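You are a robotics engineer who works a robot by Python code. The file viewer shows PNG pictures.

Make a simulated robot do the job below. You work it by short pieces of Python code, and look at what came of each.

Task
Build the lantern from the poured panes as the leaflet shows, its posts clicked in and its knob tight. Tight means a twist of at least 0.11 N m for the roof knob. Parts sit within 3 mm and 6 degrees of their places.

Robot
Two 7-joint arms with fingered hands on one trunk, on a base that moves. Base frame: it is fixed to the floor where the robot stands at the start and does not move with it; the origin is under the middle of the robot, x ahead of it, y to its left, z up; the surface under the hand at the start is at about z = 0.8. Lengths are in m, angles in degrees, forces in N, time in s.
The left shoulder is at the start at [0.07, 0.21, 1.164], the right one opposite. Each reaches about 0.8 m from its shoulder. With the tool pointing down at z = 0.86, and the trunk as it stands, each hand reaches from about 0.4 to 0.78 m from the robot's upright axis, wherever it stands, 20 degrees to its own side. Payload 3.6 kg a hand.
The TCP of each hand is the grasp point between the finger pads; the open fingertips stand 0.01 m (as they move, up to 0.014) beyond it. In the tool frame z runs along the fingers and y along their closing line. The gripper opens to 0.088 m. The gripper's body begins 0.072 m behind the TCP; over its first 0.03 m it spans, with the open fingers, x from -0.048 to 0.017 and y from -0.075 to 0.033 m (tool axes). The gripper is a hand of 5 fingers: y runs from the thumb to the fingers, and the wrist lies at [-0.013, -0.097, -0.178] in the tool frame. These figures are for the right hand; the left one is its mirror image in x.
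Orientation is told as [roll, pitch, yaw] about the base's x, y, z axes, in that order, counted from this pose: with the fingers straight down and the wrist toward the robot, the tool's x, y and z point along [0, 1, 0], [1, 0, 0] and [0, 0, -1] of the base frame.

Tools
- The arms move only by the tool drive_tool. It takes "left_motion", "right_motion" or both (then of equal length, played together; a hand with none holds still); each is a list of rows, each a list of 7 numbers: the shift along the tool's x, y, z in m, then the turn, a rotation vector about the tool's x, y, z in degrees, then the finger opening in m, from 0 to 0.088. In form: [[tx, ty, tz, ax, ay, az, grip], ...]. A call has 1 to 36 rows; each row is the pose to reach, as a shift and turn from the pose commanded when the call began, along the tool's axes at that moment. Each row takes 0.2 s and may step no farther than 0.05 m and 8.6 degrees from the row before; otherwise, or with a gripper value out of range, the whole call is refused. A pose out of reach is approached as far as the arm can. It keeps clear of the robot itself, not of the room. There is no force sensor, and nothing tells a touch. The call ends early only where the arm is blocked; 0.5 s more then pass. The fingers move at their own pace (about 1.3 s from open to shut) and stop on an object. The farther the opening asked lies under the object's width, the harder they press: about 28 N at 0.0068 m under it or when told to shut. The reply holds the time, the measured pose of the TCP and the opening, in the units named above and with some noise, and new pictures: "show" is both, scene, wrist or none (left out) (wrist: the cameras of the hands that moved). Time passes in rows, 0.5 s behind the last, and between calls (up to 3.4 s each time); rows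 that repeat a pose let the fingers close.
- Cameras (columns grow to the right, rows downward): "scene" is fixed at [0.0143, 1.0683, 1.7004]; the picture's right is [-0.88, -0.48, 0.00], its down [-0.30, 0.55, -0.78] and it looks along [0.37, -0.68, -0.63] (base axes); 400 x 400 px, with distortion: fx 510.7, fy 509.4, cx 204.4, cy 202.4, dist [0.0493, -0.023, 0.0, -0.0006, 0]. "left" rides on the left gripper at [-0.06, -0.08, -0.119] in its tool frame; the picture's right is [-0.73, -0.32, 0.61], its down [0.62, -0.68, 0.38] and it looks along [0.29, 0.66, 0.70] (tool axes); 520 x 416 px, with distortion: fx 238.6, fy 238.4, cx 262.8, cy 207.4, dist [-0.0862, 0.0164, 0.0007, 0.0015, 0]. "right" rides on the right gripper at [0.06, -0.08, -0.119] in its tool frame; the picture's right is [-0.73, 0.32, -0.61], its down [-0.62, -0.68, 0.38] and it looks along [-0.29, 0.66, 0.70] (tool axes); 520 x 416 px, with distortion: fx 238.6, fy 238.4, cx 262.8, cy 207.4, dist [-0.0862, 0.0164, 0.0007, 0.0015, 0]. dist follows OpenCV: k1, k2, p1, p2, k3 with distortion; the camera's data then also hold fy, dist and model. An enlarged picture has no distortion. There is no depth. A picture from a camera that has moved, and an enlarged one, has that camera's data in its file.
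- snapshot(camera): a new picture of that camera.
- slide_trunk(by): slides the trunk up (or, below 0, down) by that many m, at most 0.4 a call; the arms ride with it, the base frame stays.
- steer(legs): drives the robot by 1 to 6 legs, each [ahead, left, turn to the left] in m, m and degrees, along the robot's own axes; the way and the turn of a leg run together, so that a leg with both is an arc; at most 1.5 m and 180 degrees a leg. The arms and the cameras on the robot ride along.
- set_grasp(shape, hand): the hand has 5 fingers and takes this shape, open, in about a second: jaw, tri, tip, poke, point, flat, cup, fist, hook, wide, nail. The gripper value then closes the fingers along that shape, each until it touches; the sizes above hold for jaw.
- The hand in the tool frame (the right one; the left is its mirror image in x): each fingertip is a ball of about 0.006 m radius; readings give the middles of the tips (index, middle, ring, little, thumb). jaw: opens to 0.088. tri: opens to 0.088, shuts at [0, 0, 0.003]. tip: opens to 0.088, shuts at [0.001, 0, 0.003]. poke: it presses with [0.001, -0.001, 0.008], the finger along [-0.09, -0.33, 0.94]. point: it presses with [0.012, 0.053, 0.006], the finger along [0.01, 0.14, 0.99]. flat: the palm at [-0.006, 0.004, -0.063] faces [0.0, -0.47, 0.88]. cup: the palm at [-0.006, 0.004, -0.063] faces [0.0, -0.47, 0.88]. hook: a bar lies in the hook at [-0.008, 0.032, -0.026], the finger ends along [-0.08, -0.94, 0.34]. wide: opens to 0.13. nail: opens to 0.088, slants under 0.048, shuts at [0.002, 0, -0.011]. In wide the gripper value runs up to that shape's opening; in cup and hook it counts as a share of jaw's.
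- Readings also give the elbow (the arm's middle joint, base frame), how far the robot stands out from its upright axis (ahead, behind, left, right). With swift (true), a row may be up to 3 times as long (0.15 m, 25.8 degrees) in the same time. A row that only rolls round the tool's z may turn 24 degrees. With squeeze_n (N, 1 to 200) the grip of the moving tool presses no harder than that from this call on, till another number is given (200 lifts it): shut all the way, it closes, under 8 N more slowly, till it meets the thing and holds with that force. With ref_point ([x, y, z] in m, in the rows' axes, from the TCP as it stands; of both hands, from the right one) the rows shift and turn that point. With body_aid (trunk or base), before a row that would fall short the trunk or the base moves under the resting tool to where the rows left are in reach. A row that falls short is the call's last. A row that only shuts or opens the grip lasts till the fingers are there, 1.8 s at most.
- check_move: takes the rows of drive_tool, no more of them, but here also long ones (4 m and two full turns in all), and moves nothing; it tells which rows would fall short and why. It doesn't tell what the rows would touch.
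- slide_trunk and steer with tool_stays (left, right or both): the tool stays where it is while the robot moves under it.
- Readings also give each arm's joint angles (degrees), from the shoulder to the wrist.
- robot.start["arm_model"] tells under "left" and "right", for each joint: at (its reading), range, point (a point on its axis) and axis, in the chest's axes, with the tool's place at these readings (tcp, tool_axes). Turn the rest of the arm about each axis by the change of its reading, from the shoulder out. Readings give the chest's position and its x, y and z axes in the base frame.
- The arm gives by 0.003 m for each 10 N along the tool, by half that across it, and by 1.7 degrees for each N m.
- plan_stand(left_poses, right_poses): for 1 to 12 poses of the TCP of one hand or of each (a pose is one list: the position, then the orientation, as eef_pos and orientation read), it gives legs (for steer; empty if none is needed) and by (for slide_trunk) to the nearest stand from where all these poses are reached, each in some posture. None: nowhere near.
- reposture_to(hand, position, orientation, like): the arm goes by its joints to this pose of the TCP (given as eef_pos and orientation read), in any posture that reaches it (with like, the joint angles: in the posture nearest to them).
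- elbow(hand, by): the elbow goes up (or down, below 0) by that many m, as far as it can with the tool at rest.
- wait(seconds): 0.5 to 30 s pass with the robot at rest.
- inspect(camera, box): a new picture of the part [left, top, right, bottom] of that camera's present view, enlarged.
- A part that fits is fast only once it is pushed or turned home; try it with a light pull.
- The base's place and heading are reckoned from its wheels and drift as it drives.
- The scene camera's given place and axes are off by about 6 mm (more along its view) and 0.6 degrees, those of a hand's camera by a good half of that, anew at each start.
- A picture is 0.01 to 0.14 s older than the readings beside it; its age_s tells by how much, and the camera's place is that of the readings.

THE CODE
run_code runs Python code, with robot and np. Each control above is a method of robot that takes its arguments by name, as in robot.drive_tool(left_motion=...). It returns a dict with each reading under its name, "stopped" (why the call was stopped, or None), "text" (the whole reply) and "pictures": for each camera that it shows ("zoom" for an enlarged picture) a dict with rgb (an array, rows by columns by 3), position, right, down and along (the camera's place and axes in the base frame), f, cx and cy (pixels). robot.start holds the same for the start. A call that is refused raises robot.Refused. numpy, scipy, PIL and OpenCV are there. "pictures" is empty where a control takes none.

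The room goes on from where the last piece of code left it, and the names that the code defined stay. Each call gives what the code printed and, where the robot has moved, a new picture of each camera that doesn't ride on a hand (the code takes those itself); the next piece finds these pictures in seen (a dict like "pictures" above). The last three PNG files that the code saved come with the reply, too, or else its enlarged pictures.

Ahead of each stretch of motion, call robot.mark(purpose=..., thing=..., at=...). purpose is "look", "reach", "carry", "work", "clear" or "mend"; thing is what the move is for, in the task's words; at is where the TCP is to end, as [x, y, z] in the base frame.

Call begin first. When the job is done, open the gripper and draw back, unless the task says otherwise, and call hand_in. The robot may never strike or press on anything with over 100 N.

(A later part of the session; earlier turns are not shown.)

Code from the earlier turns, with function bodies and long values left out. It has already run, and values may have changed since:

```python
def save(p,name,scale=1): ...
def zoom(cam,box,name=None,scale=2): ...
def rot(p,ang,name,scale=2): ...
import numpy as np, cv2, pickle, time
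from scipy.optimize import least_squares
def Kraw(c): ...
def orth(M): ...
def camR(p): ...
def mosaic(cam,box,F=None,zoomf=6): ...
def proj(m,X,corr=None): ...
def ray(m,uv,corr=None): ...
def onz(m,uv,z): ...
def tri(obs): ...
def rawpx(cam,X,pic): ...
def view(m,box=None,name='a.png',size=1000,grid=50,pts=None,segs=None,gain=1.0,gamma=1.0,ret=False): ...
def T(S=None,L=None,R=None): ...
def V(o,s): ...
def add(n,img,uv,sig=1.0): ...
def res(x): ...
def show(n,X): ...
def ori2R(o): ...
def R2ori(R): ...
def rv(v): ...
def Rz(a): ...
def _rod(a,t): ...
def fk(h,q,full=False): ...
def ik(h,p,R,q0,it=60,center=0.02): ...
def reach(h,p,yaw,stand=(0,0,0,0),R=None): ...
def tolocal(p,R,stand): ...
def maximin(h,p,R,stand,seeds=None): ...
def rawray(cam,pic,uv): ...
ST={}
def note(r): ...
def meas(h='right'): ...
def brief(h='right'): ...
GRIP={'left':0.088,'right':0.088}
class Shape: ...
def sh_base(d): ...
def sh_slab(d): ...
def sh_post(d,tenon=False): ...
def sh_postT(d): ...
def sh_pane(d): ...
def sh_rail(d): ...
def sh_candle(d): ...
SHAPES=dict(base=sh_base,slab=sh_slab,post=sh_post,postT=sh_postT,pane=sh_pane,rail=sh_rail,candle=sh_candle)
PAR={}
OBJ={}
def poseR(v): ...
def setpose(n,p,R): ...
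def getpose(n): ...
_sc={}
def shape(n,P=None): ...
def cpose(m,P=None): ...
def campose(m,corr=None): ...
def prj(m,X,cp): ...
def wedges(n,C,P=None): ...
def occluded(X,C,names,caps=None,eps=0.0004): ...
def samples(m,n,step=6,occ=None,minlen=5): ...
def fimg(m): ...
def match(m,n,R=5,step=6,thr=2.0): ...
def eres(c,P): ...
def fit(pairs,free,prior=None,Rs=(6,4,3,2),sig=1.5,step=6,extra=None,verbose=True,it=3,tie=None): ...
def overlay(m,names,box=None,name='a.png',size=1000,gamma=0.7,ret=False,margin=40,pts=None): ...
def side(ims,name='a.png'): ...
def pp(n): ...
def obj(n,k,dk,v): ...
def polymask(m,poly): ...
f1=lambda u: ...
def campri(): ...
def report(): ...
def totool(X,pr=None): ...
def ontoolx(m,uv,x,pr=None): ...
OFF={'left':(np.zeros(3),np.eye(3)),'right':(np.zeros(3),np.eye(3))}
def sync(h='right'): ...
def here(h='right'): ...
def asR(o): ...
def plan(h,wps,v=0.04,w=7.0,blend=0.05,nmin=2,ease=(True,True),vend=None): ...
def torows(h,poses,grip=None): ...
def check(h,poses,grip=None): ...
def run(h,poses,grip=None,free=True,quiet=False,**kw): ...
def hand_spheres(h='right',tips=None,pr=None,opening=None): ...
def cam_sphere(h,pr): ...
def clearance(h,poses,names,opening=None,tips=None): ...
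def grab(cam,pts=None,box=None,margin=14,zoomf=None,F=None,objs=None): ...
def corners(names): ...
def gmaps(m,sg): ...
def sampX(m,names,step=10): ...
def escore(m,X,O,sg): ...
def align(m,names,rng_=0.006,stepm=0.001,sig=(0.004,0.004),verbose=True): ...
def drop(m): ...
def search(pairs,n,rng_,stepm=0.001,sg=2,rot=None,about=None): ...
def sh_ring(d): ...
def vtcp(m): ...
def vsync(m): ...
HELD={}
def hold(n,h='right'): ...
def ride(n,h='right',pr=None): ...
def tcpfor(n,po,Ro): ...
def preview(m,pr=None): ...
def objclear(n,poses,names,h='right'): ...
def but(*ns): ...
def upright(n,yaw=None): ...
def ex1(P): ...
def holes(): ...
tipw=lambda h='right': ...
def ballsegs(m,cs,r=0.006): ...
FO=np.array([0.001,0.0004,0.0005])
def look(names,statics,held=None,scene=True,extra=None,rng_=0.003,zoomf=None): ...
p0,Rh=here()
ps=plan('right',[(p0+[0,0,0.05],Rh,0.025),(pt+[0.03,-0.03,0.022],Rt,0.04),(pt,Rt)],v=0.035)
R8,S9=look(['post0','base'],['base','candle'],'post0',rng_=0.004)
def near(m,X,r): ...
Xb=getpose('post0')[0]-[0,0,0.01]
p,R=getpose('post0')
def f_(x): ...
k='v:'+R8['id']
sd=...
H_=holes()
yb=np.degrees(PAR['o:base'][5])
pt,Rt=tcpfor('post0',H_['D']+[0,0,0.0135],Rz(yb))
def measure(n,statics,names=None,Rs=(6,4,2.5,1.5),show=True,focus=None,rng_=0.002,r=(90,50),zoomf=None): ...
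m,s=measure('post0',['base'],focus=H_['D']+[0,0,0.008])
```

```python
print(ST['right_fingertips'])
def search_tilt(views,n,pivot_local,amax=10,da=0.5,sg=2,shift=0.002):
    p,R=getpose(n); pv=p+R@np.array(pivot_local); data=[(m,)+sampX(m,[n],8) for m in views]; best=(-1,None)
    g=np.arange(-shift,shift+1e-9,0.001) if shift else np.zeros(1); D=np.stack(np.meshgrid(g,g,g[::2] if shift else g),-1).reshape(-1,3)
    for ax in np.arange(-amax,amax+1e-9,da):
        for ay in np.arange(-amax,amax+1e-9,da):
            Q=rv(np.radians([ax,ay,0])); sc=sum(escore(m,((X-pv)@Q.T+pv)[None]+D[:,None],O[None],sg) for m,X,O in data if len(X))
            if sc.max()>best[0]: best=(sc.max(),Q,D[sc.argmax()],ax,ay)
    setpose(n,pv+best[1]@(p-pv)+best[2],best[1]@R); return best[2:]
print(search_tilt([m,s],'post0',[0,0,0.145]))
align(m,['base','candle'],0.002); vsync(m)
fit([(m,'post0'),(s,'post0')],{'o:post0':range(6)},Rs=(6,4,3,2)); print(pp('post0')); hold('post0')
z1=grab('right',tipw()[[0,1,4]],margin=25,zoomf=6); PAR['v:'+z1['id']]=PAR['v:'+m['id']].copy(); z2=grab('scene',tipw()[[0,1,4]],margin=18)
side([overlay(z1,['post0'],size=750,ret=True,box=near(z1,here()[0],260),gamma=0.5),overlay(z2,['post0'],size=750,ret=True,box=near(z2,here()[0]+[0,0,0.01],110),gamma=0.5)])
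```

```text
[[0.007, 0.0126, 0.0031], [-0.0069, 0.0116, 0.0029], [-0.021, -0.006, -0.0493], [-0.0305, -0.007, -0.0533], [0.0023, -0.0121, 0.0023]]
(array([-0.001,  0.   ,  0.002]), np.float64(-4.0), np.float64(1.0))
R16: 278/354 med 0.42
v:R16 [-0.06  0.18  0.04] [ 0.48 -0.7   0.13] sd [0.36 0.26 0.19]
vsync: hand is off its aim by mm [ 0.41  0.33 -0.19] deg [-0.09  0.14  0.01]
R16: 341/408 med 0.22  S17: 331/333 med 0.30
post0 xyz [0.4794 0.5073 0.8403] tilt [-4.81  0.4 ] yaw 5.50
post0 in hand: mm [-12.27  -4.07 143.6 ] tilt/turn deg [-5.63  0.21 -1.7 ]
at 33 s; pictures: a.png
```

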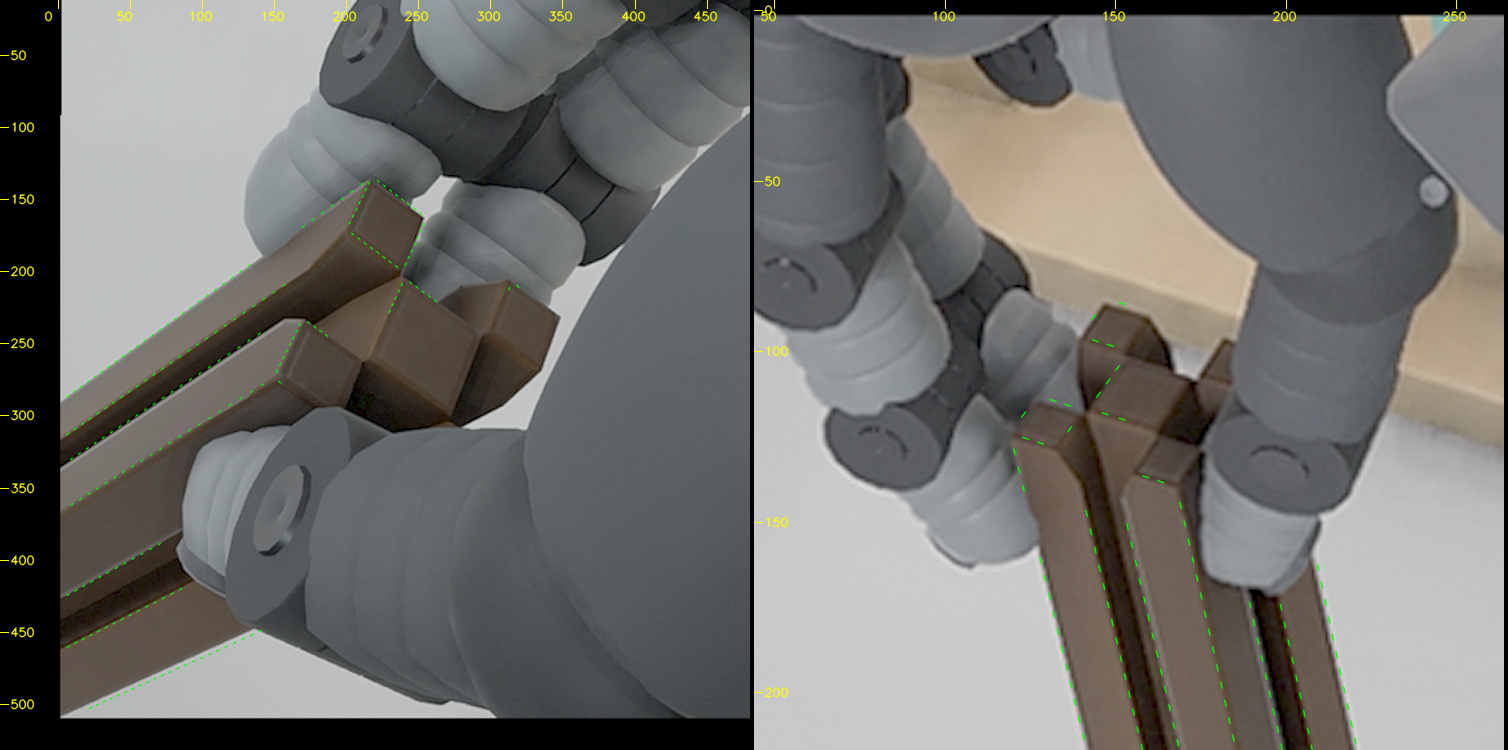

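```python
def measure(n,statics,names=None,Rs=(6,4,2.5,1.5),show=True,focus=None,rng_=0.002,r=(90,50),zoomf=None,pivot=None,amax=6,da=0.5):
    m,s=look(names or [n,'base'],statics,n,rng_=rng_,zoomf=zoomf); k='v:'+m['id']
    if pivot is not None: print('search',search_tilt([m,s],n,pivot,amax,da))
    fit([(m,n),(s,n)],{'o:'+n:range(6)},Rs=Rs,verbose=False)
    sd=fit([(m,n),(s,n)]+[(m,o) for o in statics],{'o:'+n:range(6),k:range(6)},{k:(np.zeros(6),[0.002]*3+[0.002]*3)},Rs=(2,1.5),step=5,it=2)
    vsync(m); print(pp(n),'sd',np.round(np.array(sd['o:'+n][:3])*1000,2)); hold(n)
    if show:
        X=getpose(n)[0] if focus is None else focus
        side([overlay(m,[n]+statics,size=600,ret=True,box=near(m,X,r[0]),gamma=0.5),overlay(s,[n]+statics,size=600,ret=True,box=near(s,X,r[1]),gamma=0.5)])
    drop(m); drop(s)
    return m,s
pt,Rt=tcpfor('post0',H_['D']+[0,0,0.0135],Rz(yb))
ps=plan('right',[(pt,Rt)],v=0.006,w=2.5); print(check('right',ps)[:30])
run('right',ps,free=False); ride('post0'); print(ST['right_fingertips'])
m,s=measure('post0',['base'],focus=H_['D']+[0,0,0.008],pivot=[0,0,0.145]); print('off hole mm',(getpose('post0')[0]-H_['D'])*1000)
```

```text
every row is in reach
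right fi
6 rows t=34.9 stopped=None pos [0.4854 0.5171 0.9835] ori [5.6, -0.1, 6.8] w 0.0100 err mm [ 0.2 -0.8  0.9] deg [-0.05  0.19 -0.31]
   q [109.9, 1.7, -114.0, 89.8, 71.1, -69.0, 108.4] chest 1.163
[[0.0073, 0.0103, 0.0031], [-0.0072, 0.01, 0.0029], [-0.0208, -0.0059, -0.0482], [-0.0315, -0.0081, -0.0527], [0.0005, -0.0114, 0.0036]]
R20: 227/291 med 0.30
v:R20 [ 0.38 -0.07  0.19] [ 0.23 -3.39 -3.6 ] sd [0.55 0.41 0.45]
vsync: hand is off its aim by mm [-0.19 -3.28 -2.47] deg [ 0.28  0.07 -0.23]
search (array([ 0.002, -0.001, -0.002]), np.float64(-1.0), np.float64(1.0))
R20: 835/953 med 0.14  S21: 407/410 med 0.23
vsync: hand is off its aim by mm [ 1.05  0.77 -1.4 ] deg [-0.37  0.16 -0.13]
post0 xyz [0.4804 0.5135 0.8333] tilt [-0.99  1.23] yaw 6.70 sd [0.11 0.08 0.29]
post0 in hand: mm [-15.3   -5.97 144.69] tilt/turn deg [-6.4   1.39 -0.11]
off hole mm [-1.2699 -5.8264  8.2679]
at 35 s; pictures: scene, a.png
```

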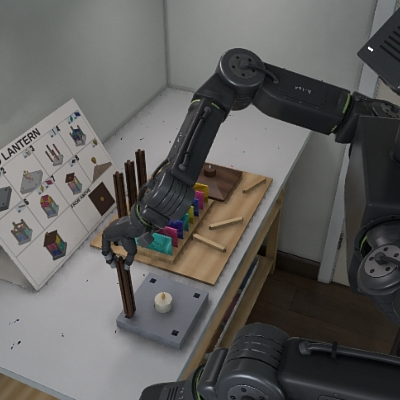

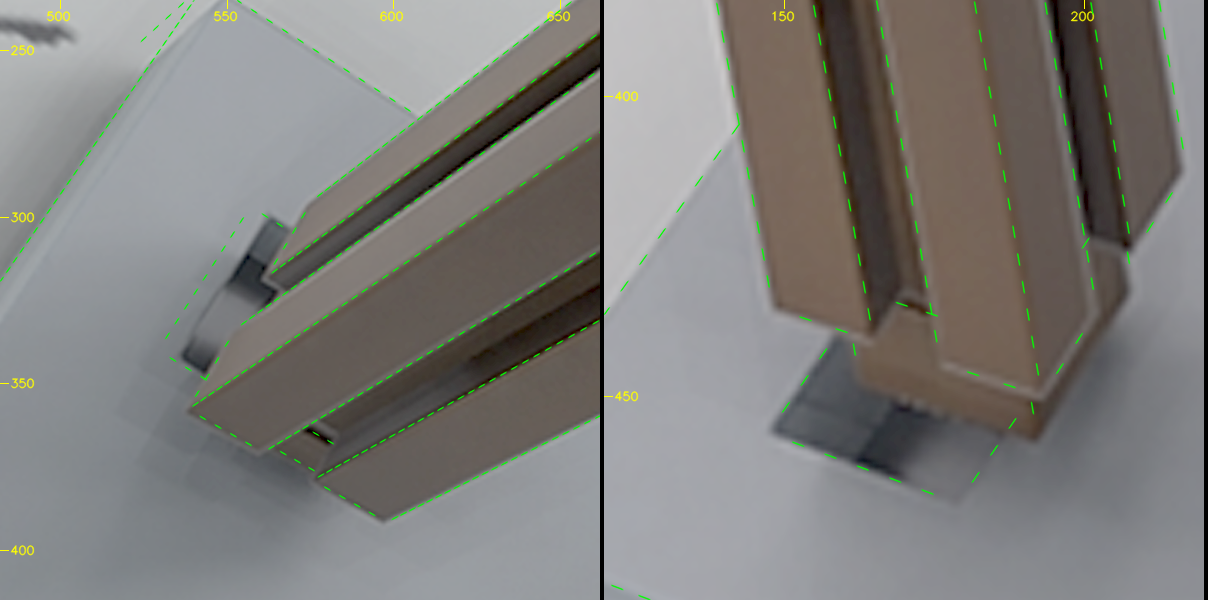

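```python
def sh_base(d):
    a,h,o,hs,r=d; s=Shape(); s.box([-a,-a,-h],[a,a,0])
    for x in(-1,1):
        for y in(-1,1): s.rect(x*o,y*o,hs,hs,0)
    s.circle(r,0,hole=True); return s.done()
SHAPES['base']=sh_base; _sc.clear()
VPRI=(np.zeros(6),[0.0015]*3+[0.0012]*3)
def align(m,names,rng_=0.003,stepm=0.001,verbose=True):
    k='v:'+m['id']; X,O=sampX(m,names); g=np.arange(-rng_,rng_+1e-9,stepm); D=np.stack(np.meshgrid(g,g,g),-1).reshape(-1,3)
    if len(X)>900: j=np.linspace(0,len(X)-1,900).astype(int); X=X[j]; O=O[j]
    PAR[k]=np.zeros(6)
    sc=np.concatenate([escore(m,X[None]-d[:,None],O[None],2) for d in np.array_split(D,20)]); sc=sc*(1-0.02*(D**2).sum(1)/0.002**2)
    PAR[k]=np.r_[0,0,0,D[sc.argmax()]]
    sd=fit([(m,n) for n in names],{k:range(6)},{k:VPRI},Rs=(5,3,2),step=6,verbose=verbose,it=2)
    if verbose: print(k,np.round(np.degrees(PAR[k][:3]),2),np.round(PAR[k][3:]*1000,2),'sd',np.round(np.array(sd[k][3:])*1000,2))
def look(names,statics,held=None,scene=True,extra=None,rng_=0.003,zoomf=None,snames=None):
    X=corners(names)
    if extra is not None: X=np.r_[X,extra]
    m=grab('right',X,zoomf=zoomf); s=grab('scene',X if snames is None else corners(snames)) if scene else None
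    align(m,statics,rng_); vsync(m)
    if held: ride(held)
    return m,s
def measure(n,statics,names=None,Rs=(6,4,2.5,1.5),show=True,focus=None,rng_=0.003,r=(90,50),zoomf=None,pivot=None,amax=6,da=0.5,snames=None,ms=None):
    if ms is None: m,s=look(names or [n,'base','pane0'],statics,n,rng_=rng_,zoomf=zoomf,snames=snames or [n,'base'])
    else: m,s=ms
    k='v:'+m['id']
    if pivot is not None: print('search',search_tilt([m,s],n,pivot,amax,da))
    fit([(m,n),(s,n)],{'o:'+n:range(6)},Rs=Rs,verbose=False)
    sd=fit([(m,n),(s,n)]+[(m,o) for o in statics],{'o:'+n:range(6),k:range(6)},{k:VPRI},Rs=(2,1.5),step=5,it=2)
    vsync(m); print(pp(n),'sd',np.round(np.array(sd['o:'+n][:3])*1000,2)); hold(n)
    if show:
        X=getpose(n)[0] if focus is None else focus
        side([overlay(m,[n]+statics,size=600,ret=True,box=near(m,X,r[0]),gamma=0.5),overlay(s,[n]+statics,size=600,ret=True,box=near(s,X,r[1]),gamma=0.5)])
    drop(m); drop(s)
    return m,s
STAT=['base','tray','rack','pane0','pane1','pane2','prack','r1']
m,s=measure('post0',STAT,focus=H_['D']+[0,0,0.008],pivot=[0,0,0.145],amax=2); print('off hole mm',(getpose('post0')[0]-H_['D'])*1000)
overlay(m,['post0']+STAT,name='b.png',size=1100)
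```

```text
R22: 1102/1154 med 0.32
v:R22 [0.01 0.04 0.03] [-0.33 -0.45 -1.11] sd [0.13 0.12 0.13]
vsync: hand is off its aim by mm [-1.6   2.17  3.88] deg [-0.   -0.04 -0.03]
search (array([-0.001,  0.   ,  0.   ]), np.float64(0.0), np.float64(-0.5))
R22: 1807/1884 med 0.28  S23: 429/432 med 0.34
vsync: hand is off its aim by mm [-0.1  -0.05  0.02] deg [ 0.02 -0.03  0.01]
post0 xyz [0.4786 0.5157 0.8365] tilt [-1.    1.12] yaw 6.68 sd [0.1  0.07 0.21]
post0 in hand: mm [-15.3   -6.23 145.38] tilt/turn deg [-6.43  1.36 -0.1 ]
off hole mm [-3.0576 -3.6293 11.4664]
at 35 s; pictures: a.png, b.png
```

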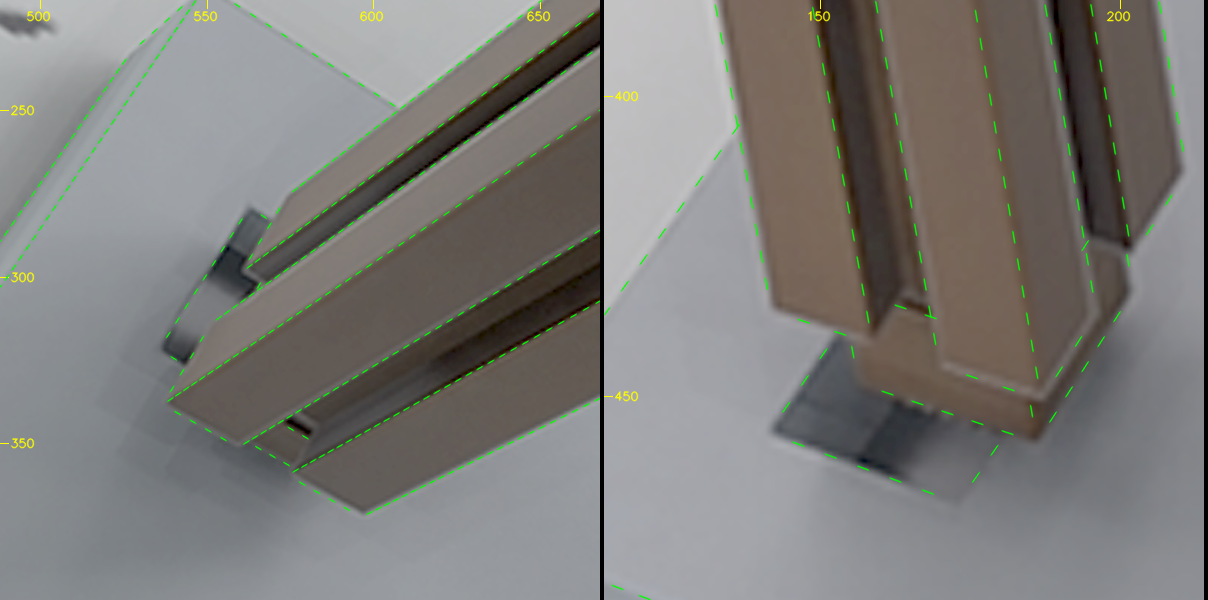

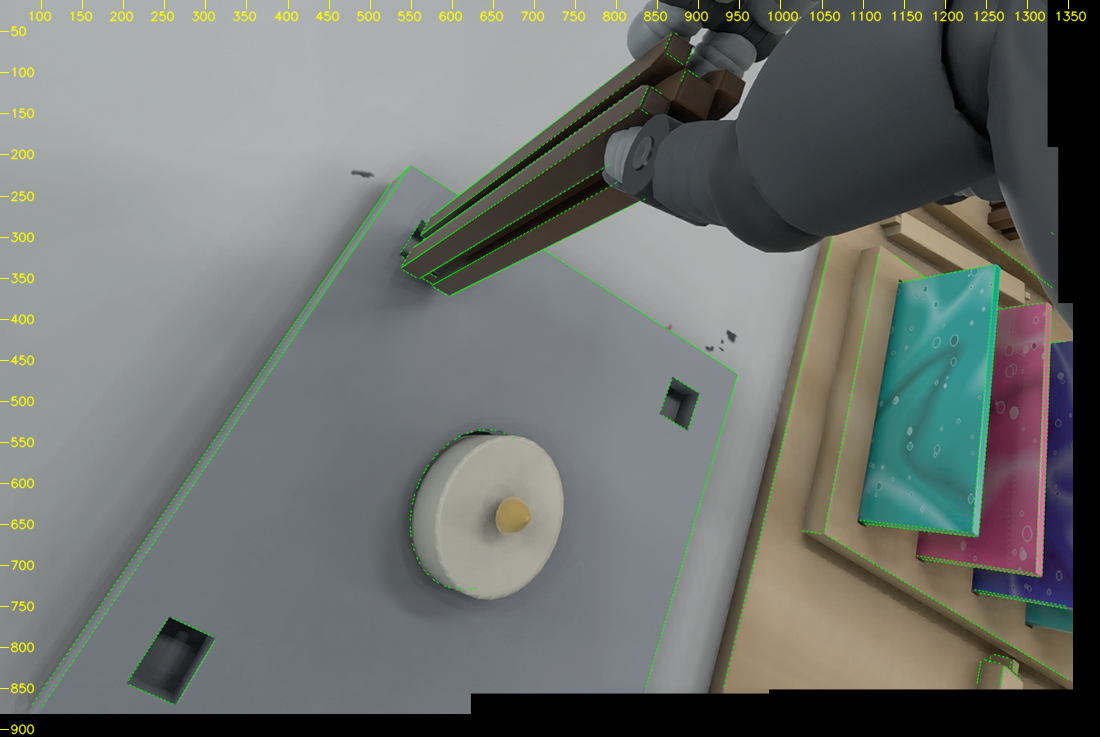

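```python
pt,Rt=tcpfor('post0',H_['D']+[0.0005,0.0006,0.012],Rz(yb))
ps=plan('right',[(pt,Rt)],v=0.006,w=2.5)
run('right',ps,free=False); ride('post0'); print(ST['right_fingertips'])
m,s=measure('post0',STAT,focus=H_['D']+[0,0,0.008],pivot=[0,0,0.145],amax=3); print('off hole mm',(getpose('post0')[0]-H_['D'])*1000)
```

```text
4 rows t=36.0 stopped=None pos [0.4856 0.5193 0.9844] ori [6.7, -1.4, 5.7] w 0.0105 err mm [0.6 0.2 1.1] deg [ 0.27 -0.01  0.27]
   q [110.0, 1.4, -114.1, 90.5, 69.4, -69.3, 111.1] chest 1.163
[[0.0073, 0.0103, 0.0031], [-0.0066, 0.0124, 0.0033], [-0.0208, -0.0059, -0.0482], [-0.0315, -0.0081, -0.0527], [-0.0005, -0.0127, 0.0029]]
R24: 1062/1122 med 0.32
v:R24 [-0.07  0.02  0.02] [-1.58 -2.19  0.82] sd [0.14 0.12 0.14]
vsync: hand is off its aim by mm [-0.35  0.48  0.21] deg [ 0.17 -0.03  0.28]
search (array([0., 0., 0.]), np.float64(-2.0), np.float64(1.0))
R24: 1811/1881 med 0.28  S25: 429/432 med 0.33
vsync: hand is off its aim by mm [-0.09 -0.01  0.  ] deg [ 0.   -0.02  0.01]
post0 xyz [0.4787 0.516  0.8365] tilt [-1.76  1.35] yaw 6.09 sd [0.1  0.07 0.2 ]
post0 in hand: mm [-19.9   -9.83 145.5 ] tilt/turn deg [-8.2   2.97  0.21]
off hole mm [-2.9311 -3.398  11.4698]
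at 36 s; pictures: scene, a.png
```

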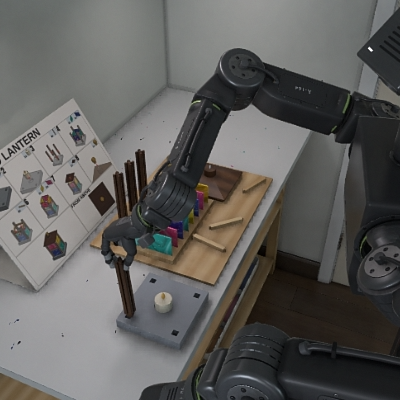

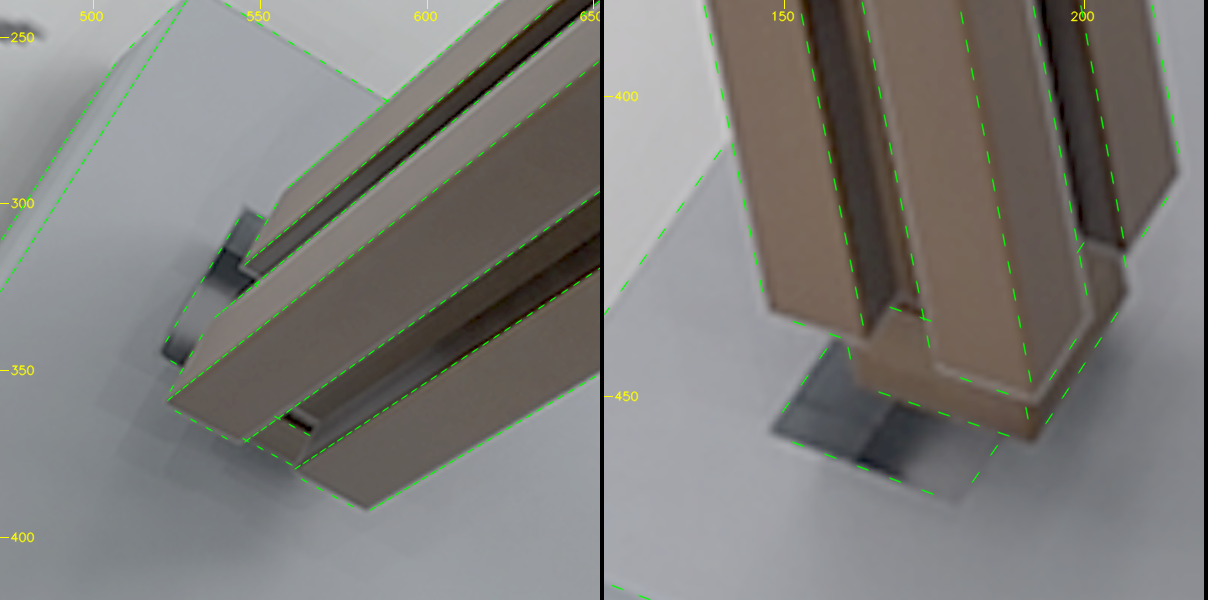

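```python
p0,Rh=here()
robot.mark(purpose='mend',thing='post',at=[float(v) for v in p0+[0,0,0.003]])
run('right',plan('right',[(p0+[0,0,0.003],Rh)],v=0.006),free=False); ride('post0'); print(ST['right_fingertips'])
m,s=measure('post0',STAT,focus=H_['D']+[0,0,0.008],pivot=[0,0,0.145],amax=3); print('off hole mm',(getpose('post0')[0]-H_['D'])*1000)
```

```text
3 rows t=36.7 stopped=None pos [0.4863 0.5206 0.9866] ori [6.8, -1.4, 5.6] w 0.0104 err mm [1.7 1.  0.1] deg [ 0.2   0.05 -0.12]
   q [110.1, 1.5, -113.9, 90.4, 69.6, -69.5, 111.0] chest 1.163
[[0.0073, 0.0103, 0.0031], [-0.0066, 0.0124, 0.0033], [-0.0208, -0.0059, -0.0482], [-0.0315, -0.0081, -0.0527], [0.0006, -0.0123, 0.0034]]
R26: 1066/1121 med 0.32
v:R26 [ 0.02  0.02 -0.05] [-1.76 -0.13 -0.43] sd [0.14 0.13 0.15]
vsync: hand is off its aim by mm [ 0.57  0.2  -0.72] deg [ 0.04  0.02 -0.14]
search (array([-0.001,  0.   ,  0.   ]), np.float64(1.5), np.float64(-0.5))
R26: 1784/1849 med 0.27  S27: 434/437 med 0.35
vsync: hand is off its aim by mm [-0.15 -0.04  0.02] deg [ 0.01 -0.03  0.01]
post0 xyz [0.479  0.52   0.8388] tilt [-0.26  1.25] yaw 6.04 sd [0.1  0.07 0.21]
post0 in hand: mm [-16.22  -9.69 145.92] tilt/turn deg [-6.78  2.74  0.28]
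off hole mm [-2.6819  0.6157 13.7752]
at 37 s; pictures: scene, a.png
```

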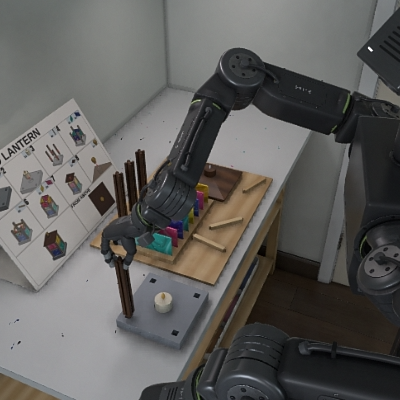

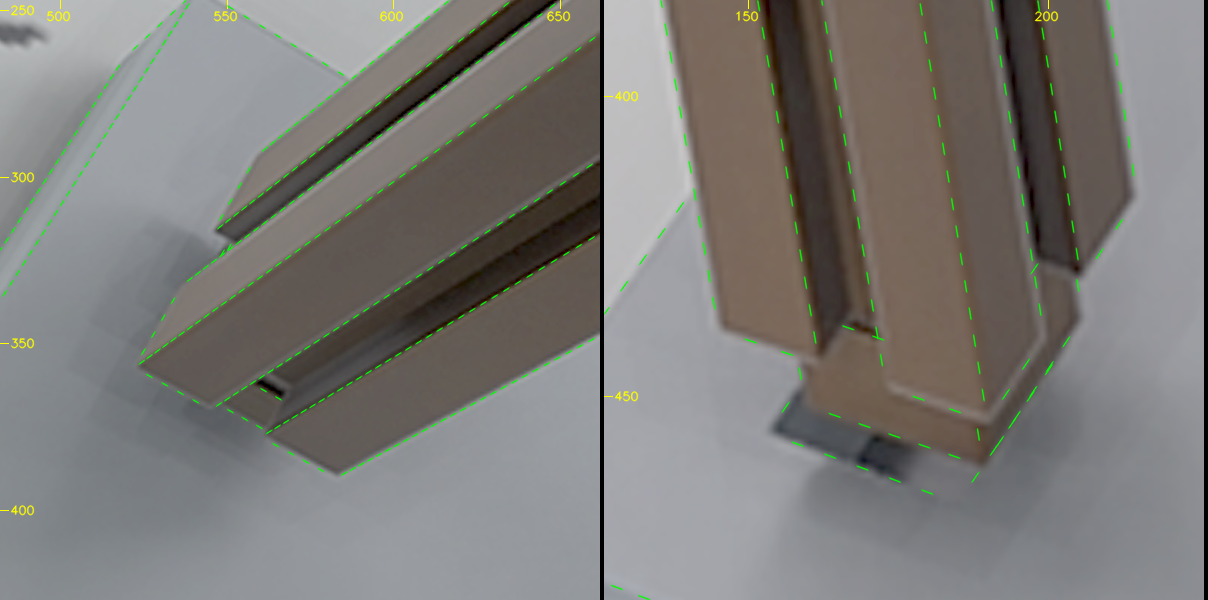

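```python
pa,Rt=tcpfor('post0',H_['D']+[0.0006,0,0.0138],Rz(yb)); pb_=pa-[0,0,0.0085]
robot.mark(purpose='carry',thing='post',at=[float(v) for v in pa-[0,0,0.0138]])
ps=[(pa,Rt),(pa-[0,0,0.0005],Rt),(pa-[0,0,0.003],Rt),(pa-[0,0,0.006],Rt),(pb_,Rt)]
run('right',ps,free=False); ride('post0'); print(ST['right_fingertips'])
m,s=measure('post0',STAT,focus=H_['D']+[0,0,0.008],pivot=[0,0,0.145],amax=2); print('off hole mm',(getpose('post0')[0]-H_['D'])*1000)
```

```text
5 rows t=38.0 stopped=None pos [0.485  0.5176 0.9774] ori [6.7, -2.7, 5.0] w 0.0104 err mm [-0.1 -0.8 -0. ] deg [-0.09  0.01  0.02]
   q [110.3, 0.8, -115.6, 91.2, 68.3, -69.2, 113.7] chest 1.163
[[0.0073, 0.0103, 0.0031], [-0.0066, 0.0124, 0.0033], [-0.0208, -0.0059, -0.0482], [-0.0315, -0.0081, -0.0527], [0.0006, -0.0123, 0.0034]]
R28: 1048/1100 med 0.34
v:R28 [-0.02  0.04 -0.03] [-1.   -0.75  0.18] sd [0.13 0.12 0.14]
vsync: hand is off its aim by mm [-0.04 -0.26  0.54] deg [-0.23  0.07 -0.04]
search (array([0., 0., 0.]), np.float64(0.0), np.float64(0.0))
R28: 1769/1841 med 0.28  S29: 419/421 med 0.32
vsync: hand is off its aim by mm [-0.05 -0.03  0.03] deg [ 0.01 -0.01  0.01]
post0 xyz [0.4812 0.5191 0.831 ] tilt [-0.02  0.33] yaw 5.35 sd [0.1  0.07 0.22]
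post0 in hand: mm [-15.59 -10.41 145.85] tilt/turn deg [-6.55  2.99  0.22]
off hole mm [-0.4176 -0.2937  5.9766]
at 38 s; pictures: scene, a.png
```

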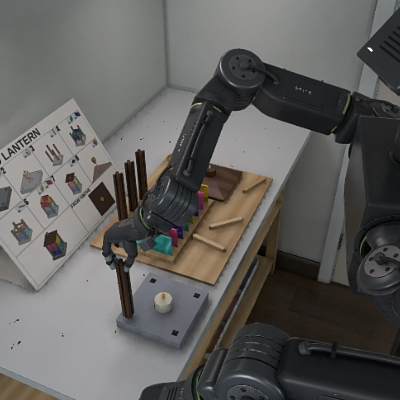

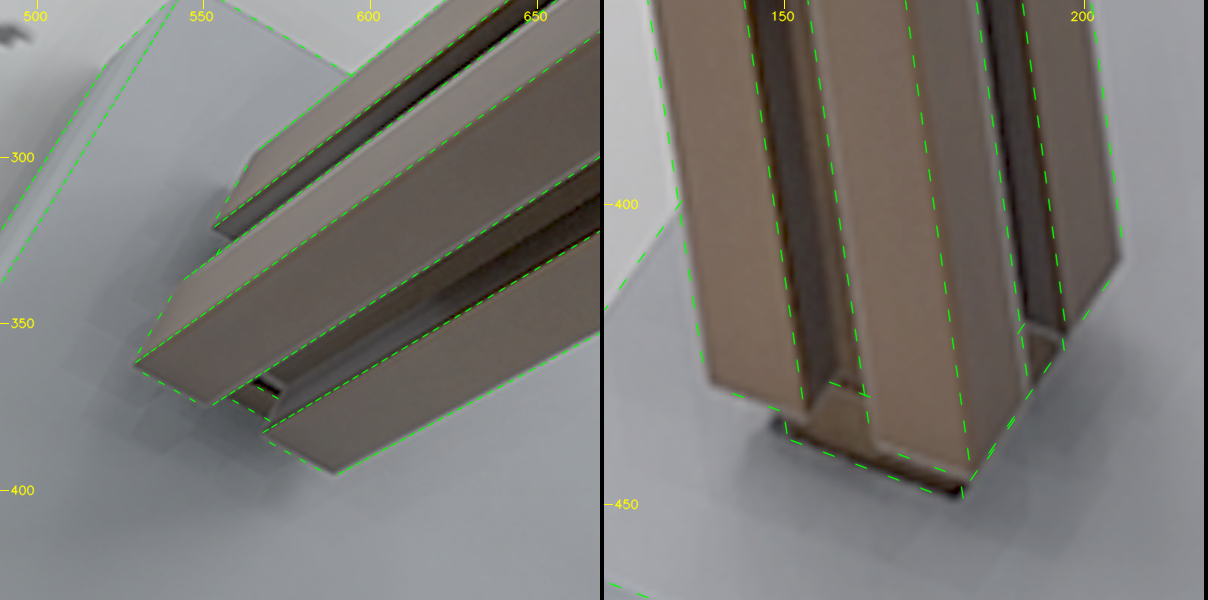

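```python
p0,Rh=here(); OFF_free=OFF['right']
pe=p0-[0,0,0.012]
robot.mark(purpose='work',thing='post',at=[float(v) for v in p0-[0,0,0.006]])
run('right',[(p0-[0,0,d],Rh) for d in (0.003,0.006,0.009,0.012)],free=False); print(ST['right_fingertips'])
HELD['post0']=(HELD['post0'][0]-[0,0,0.003],HELD['post0'][1])
m,s=look(['post0','base','pane0'],STAT,snames=['post0','base'])
setpose('post0',H_['D']+[0,0,0.001],Rz(yb))
m,s=measure('post0',STAT,focus=H_['D']+[0,0,0.008],ms=(m,s)); print('off hole mm',(getpose('post0')[0]-H_['D'])*1000)
```

```text
4 rows t=39.1 stopped=None pos [0.4848 0.5174 0.9669] ori [6.7, -2.7, 5.0] w 0.0107 err mm [-0.2 -0.8  0.9] deg [ 0.13 -0.05  0.05]
   q [109.1, 0.5, -116.2, 91.0, 67.0, -68.9, 114.5] chest 1.164
[[0.0073, 0.0103, 0.0031], [-0.0066, 0.0124, 0.0033], [-0.0208, -0.0059, -0.0482], [-0.0315, -0.0081, -0.0527], [0.0014, -0.0118, 0.0024]]
R30: 1035/1086 med 0.32
v:R30 [0.01 0.09 0.06] [-0.74 -0.51 -0.86] sd [0.13 0.11 0.13]
vsync: hand is off its aim by mm [-0.72 -0.21  1.94] deg [-0.01  0.    0.01]
R30: 1760/1833 med 0.28  S31: 410/410 med 0.30
vsync: hand is off its aim by mm [-0.   -0.02  0.03] deg [0.01 0.01 0.  ]
post0 xyz [0.4815 0.5194 0.8256] tilt [0.08 0.05] yaw 5.31 sd [0.09 0.07 0.2 ]
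post0 in hand: mm [-14.53  -9.14 141.34] tilt/turn deg [-6.48  2.69  0.19]
off hole mm [-0.1626  0.0819  0.605 ]
at 39 s; pictures: scene, a.png
```

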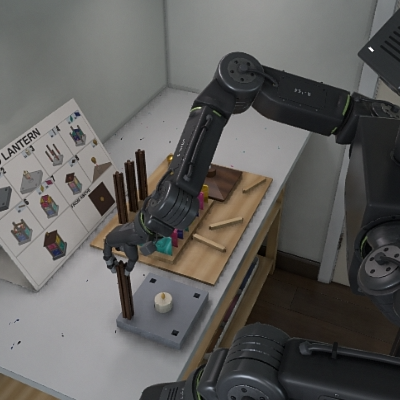

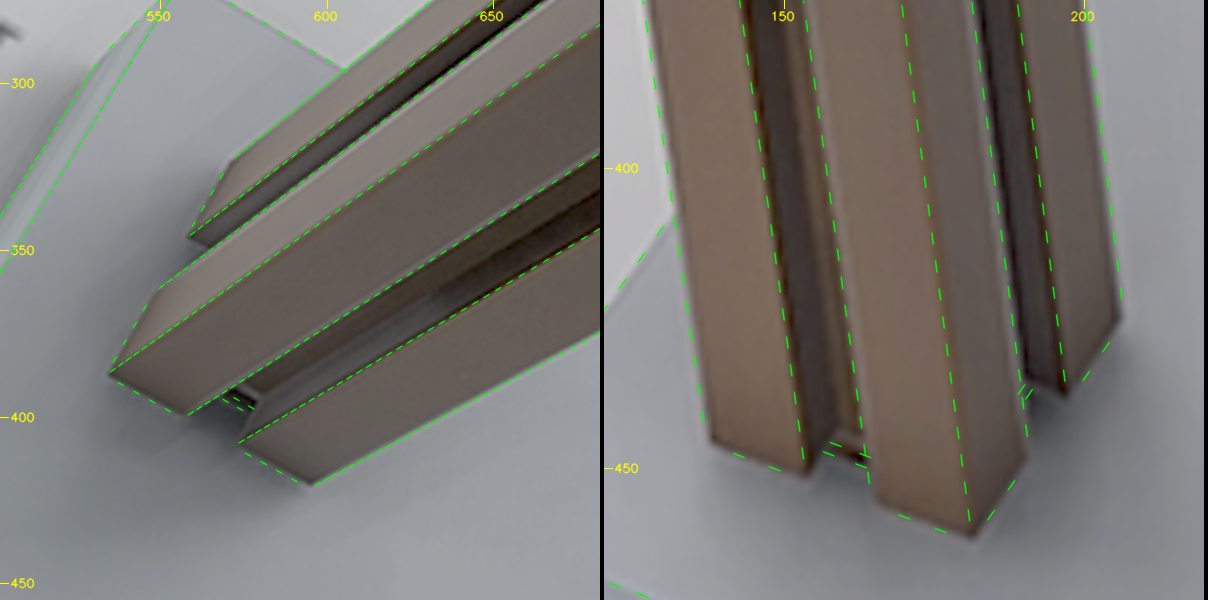

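```python
OFF['right']=OFF_free
robot.mark(purpose='work',thing='post',at=[float(v) for v in p0-[0,0,0.0024]])
run('right',[(p0-[0,0,d],Rh) for d in (0.008,0.005,0.0024)],free=False); print(ST['right_fingertips'])
m,s=look(['post0','base','pane0'],STAT,snames=['post0','base'])
m,s=measure('post0',STAT,focus=H_['D']+[0,0,0.008],ms=(m,s)); print('off hole mm',(getpose('post0')[0]-H_['D'])*1000)
bk=PAR['o:base'].copy(); fit([(m,'base'),(s,'base')],{'o:base':range(6)},Rs=(4,2)); print(pp('base')); PAR['o:base']=bk
```

```text
3 rows t=40.0 stopped=None pos [0.4858 0.5182 0.9737] ori [6.7, -2.7, 4.9] w 0.0094 err mm [ 0.8  0.  -1.9] deg [ 0.13 -0.05 -0.05]
   q [109.6, 0.8, -115.7, 91.2, 67.4, -69.3, 114.1] chest 1.164
[[0.0073, 0.0103, 0.0031], [-0.0065, 0.0117, 0.0035], [-0.0208, -0.0059, -0.0482], [-0.0315, -0.0081, -0.0527], [-0.0001, -0.0142, 0.0031]]
R32: 1031/1109 med 0.33
v:R32 [-0.03 -0.02  0.02] [-1.    0.78  0.29] sd [0.13 0.12 0.14]
vsync: hand is off its aim by mm [ 0.56  0.38 -2.93] deg [-0.02  0.02 -0.02]
R32: 1753/1849 med 0.27  S33: 415/417 med 0.32
vsync: hand is off its aim by mm [-0.1  -0.04  0.02] deg [ 0.01 -0.03  0.01]
post0 xyz [0.4814 0.5195 0.8258] tilt [ 0.05 -0.02] yaw 5.26 sd [0.1  0.07 0.21]
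post0 in hand: mm [-15.47 -10.67 145.73] tilt/turn deg [-6.51  2.64  0.16]
off hole mm [-0.2244  0.1009  0.7918]
R32: 449/484 med 0.25  S33: 303/436 med 0.35
base xyz [0.4321 0.4594 0.825 ] tilt [-0.07 -0.02] yaw 5.40
at 40 s; pictures: scene, a.png
```

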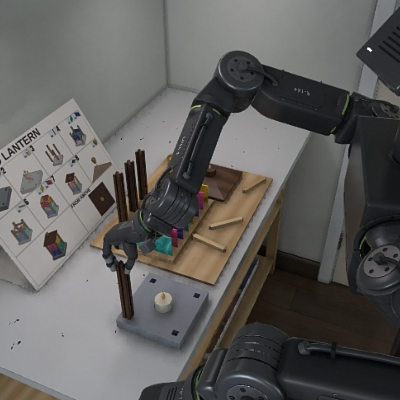

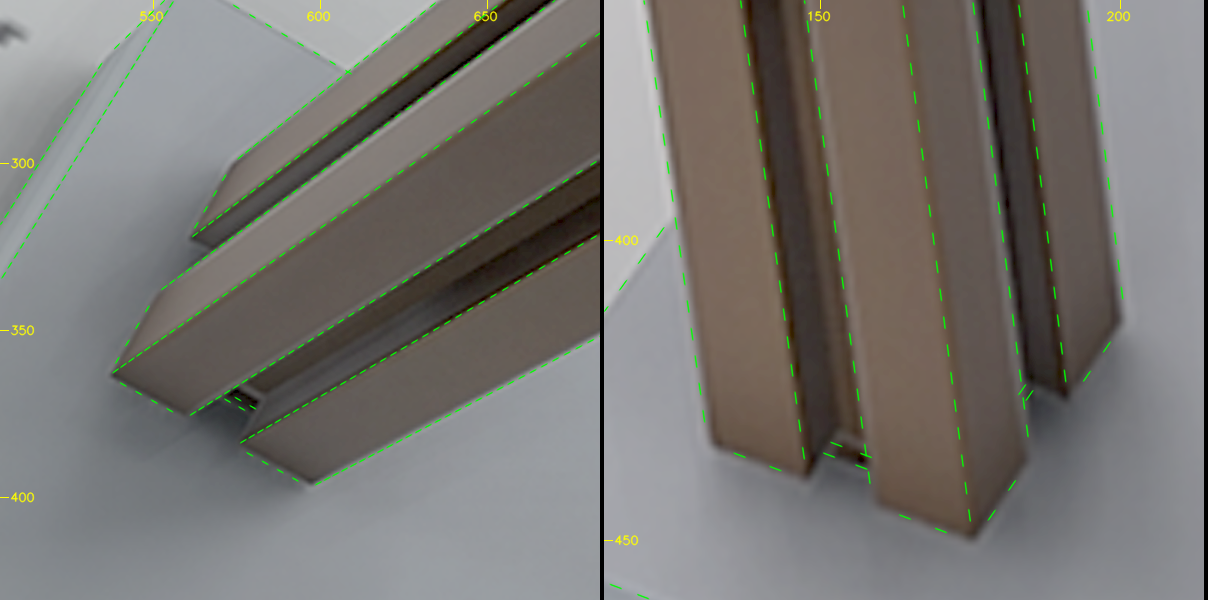

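```python
OFF['right']=OFF_free
setpose('post0',H_['D']+[0,0,0.0005],Rz(yb)); PAR['d:post'][6]=0.0092
def release_and_go(thing,nxt,opening,rise,wps,at,opening2=None,v=0.04):
    p0,Rh=here()
    robot.mark(purpose='clear',thing=thing,at=[float(x) for x in p0+[0,0,rise]])
    run('right',[(p0,Rh)]+plan('right',[(p0+[0,0,rise],Rh)],v=0.03),opening,free=False,quiet=True)
    ps=plan('right',wps,v=v); c=check('right',ps)
    assert c.startswith('every row'),c
    print(clearance('right',ps,but(),opening2 or opening))
    robot.mark(purpose='reach',thing=nxt,at=[float(x) for x in at])
    run('right',ps,opening2 or opening,free=False)
def post_pre(n):
    p,_=getpose(n); y=np.degrees(PAR['o:'+n][5]); Rg=asR(y); g=np.r_[p[:2],p[2]+PAR['d:post'][4]-0.0095]-Rg@FO; return g,Rg
g,Rg=post_pre('post1'); pre=g+[0,0,0.026]
release_and_go('post','post',0.04,0.025,[((here()[0]+pre)/2+[0,0,0.035],None,0.1),(pre+[0,0,0.012],Rg,0.012),(pre,Rg)],g)
m,_=look(['post1','post2','pane0','pane3'],but('candle'),scene=False)
```

```text
post0 14.4mm@row0/s16, post1 16.1mm@row11/s29, post2 37.7mm@row11/s42, post3 78.7mm@row11/s61, pane2 113.5mm@row11/s16
12 rows t=45.2 stopped=None pos [0.6748 0.2703 0.9946] ori [0.6, -0.2, 5.5] w 0.0379 err mm [ 1.  -0.6  0.5] deg [ 0.62 -0.14 -0.03]
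   q [112.1, 36.1, -122.8, 86.6, 72.7, -54.9, 72.3] chest 1.166
R34: 2991/3231 med 0.34
v:R34 [-0.    0.08  0.06] [ 0.41 -0.83 -0.45] sd [0.05 0.04 0.05]
vsync: hand is off its aim by mm [0.01 0.1  0.31] deg [ 0.51 -0.16 -0.03]
at 45 s; pictures: scene, 494_zoom.png, 495_zoom.png, 496_zoom.png
```

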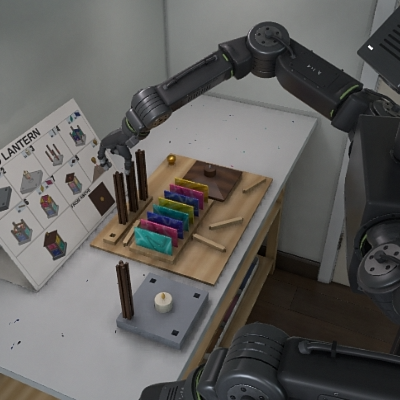

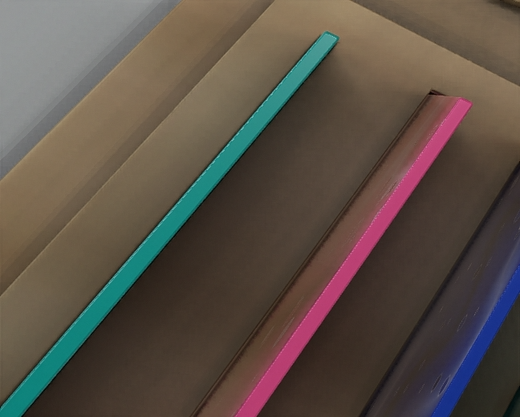

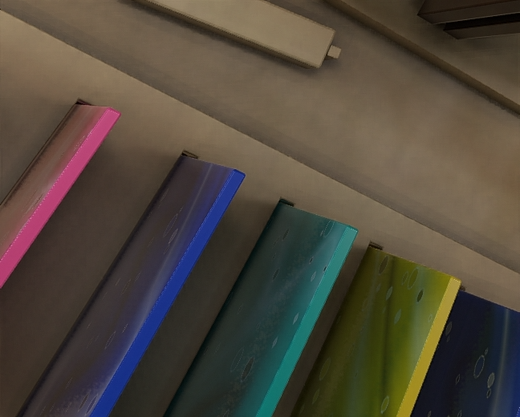

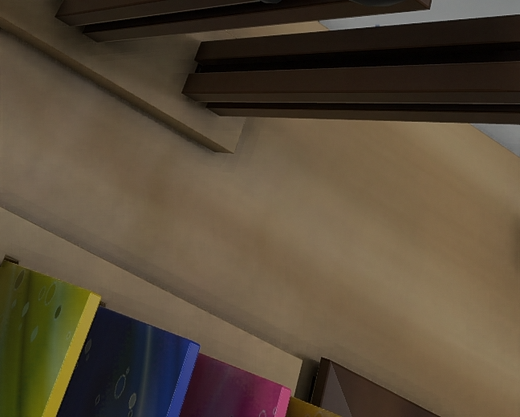

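```python
def grasp_post(n,grip=0.015):
    g,Rg=post_pre(n); robot.mark(purpose='reach',thing='post',at=[float(v) for v in g])
    ps=plan('right',[(g+[0,0,0.012],Rg,0.008),(g,Rg)],v=0.015)
    run('right',ps+[ps[-1]],[GRIP['right']]*len(ps)+[grip],free=False); print(ST['right_fingertips'])
    m,s=look([n,'pane0','pane3'],but('candle',n),extra=tipw()[[0,1,4]],snames=[n])
    fit([(m,n),(s,n)],{'o:'+n:range(6)},Rs=(12,8,5,3,2)); print(pp(n)); hold(n)
    side([overlay(m,[n],size=600,ret=True,margin=130),overlay(s,[n],size=600,ret=True,margin=100)]); drop(m); drop(s)
grasp_post('post1')
p0,Rh=here(); pt,Rt=tcpfor('post1',H_['C']+[0,0,0.019],Rz(yb))
ps=plan('right',[(p0+[0,0,0.095],Rh,0.05),(pt+[0.03,-0.025,0.06],Rt,0.05),(pt,Rt)],v=0.04)
print(len(ps),check('right',ps)[:30]); print(clearance('right',ps,but('post1'))); print(objclear('post1',ps[2:],but()))
```

```text
7 rows t=48.3 stopped=None pos [0.6768 0.2725 0.9685] ori [-0.1, 0.0, 5.5] w 0.0161 err mm [3.  1.6 0.4] deg [-0.1  -0.01 -0.03]
   q [109.2, 35.3, -123.2, 85.9, 70.1, -53.7, 74.0] chest 1.166
[[0.0076, 0.0121, 0.0024], [-0.0075, 0.012, 0.0016], [-0.0212, -0.006, -0.0528], [-0.0303, -0.0062, -0.0558], [0.0003, -0.0124, 0.0008]]
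R35: 2204/2430 med 0.41
v:R35 [ 0.03  0.04 -0.06] [-0.7  -0.25 -0.23] sd [0.05 0.04 0.06]
vsync: hand is off its aim by mm [0.88 0.53 0.43] deg [-0.27  0.02  0.01]
R35: 409/419 med 0.24  S36: 315/318 med 0.27
post1 xyz [0.6736 0.2715 0.8222] tilt [-0.19 -0.37] yaw 4.18
post1 in hand: mm [  0.86  -1.03 146.38] tilt/turn deg [ 0.04 -0.39 -1.36]
16 every row is in reach
right fi
post2 29.4mm@row0/s64, post3 68.7mm@row0/s61, post0 70.8mm@row15/s35, pane2 106.5mm@row0/s16, pane1 109.6mm@row0/s16
base 9.8mm@row13, pane0 26.3mm@row3, candle 33.9mm@row10, pane1 34.7mm@row2, post2 36.9mm@row0
at 48 s; pictures: scene, a.png
```

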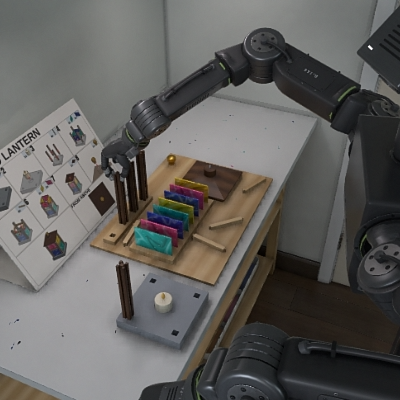

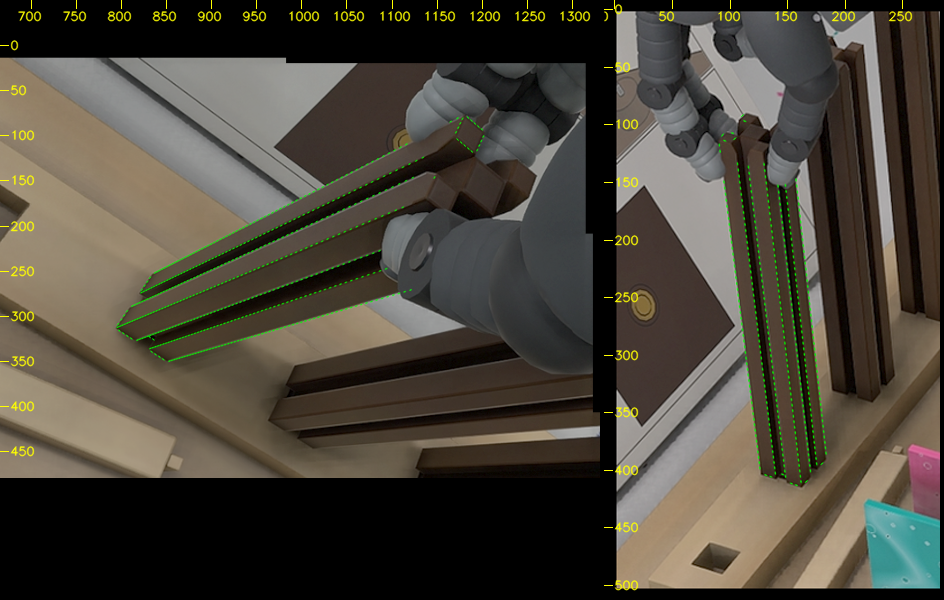

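```python
robot.mark(purpose='carry',thing='post',at=[float(v) for v in pt-[0,0,0.019]])
run('right',ps,free=False); print(ST['right_fingertips']); ride('post1')
STAT=['base','tray','rack','pane0','pane1','pane2','r1','post0']
m,s=measure('post1',STAT,focus=H_['C']+[0,0,0.012],pivot=[0,0,0.145],amax=7); print('off hole mm',(getpose('post1')[0]-H_['C'])*1000)
```

```text
16 rows t=52.1 stopped=None pos [0.3724 0.5075 0.9892] ori [0.1, 0.8, 7.0] w 0.0122 err mm [-1.8 -1.  -1.2] deg [0.09 0.43 0.22]
   q [115.5, -5.4, -110.3, 102.7, 77.6, -79.9, 120.8] chest 1.166
[[0.0073, 0.0116, 0.0034], [-0.0069, 0.0126, 0.0035], [-0.0208, -0.006, -0.0478], [-0.0312, -0.0069, -0.0512], [-0.0001, -0.0139, 0.0033]]
R37: 903/1000 med 0.27
v:R37 [0.07 0.05 0.05] [0.24 1.62 0.07] sd [0.15 0.07 0.19]
vsync: hand is off its aim by mm [-1.46 -0.8  -1.03] deg [0.02 0.37 0.11]
search (array([-0.001, -0.001, -0.002]), np.float64(1.0), np.float64(0.5))
R37: 1569/1710 med 0.32  S38: 408/446 med 0.28
vsync: hand is off its aim by mm [-0.12 -0.02 -0.01] deg [ 0.01 -0.03  0.01]
post1 xyz [0.3669 0.5102 0.8387] tilt [1.32 1.47] yaw 10.02 sd [0.11 0.11 0.38]
post1 in hand: mm [  3.2   -3.47 150.66] tilt/turn deg [1.48 0.54 3.14]
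off hole mm [-5.195   1.2683 13.7247]
at 52 s; pictures: scene, a.png
```

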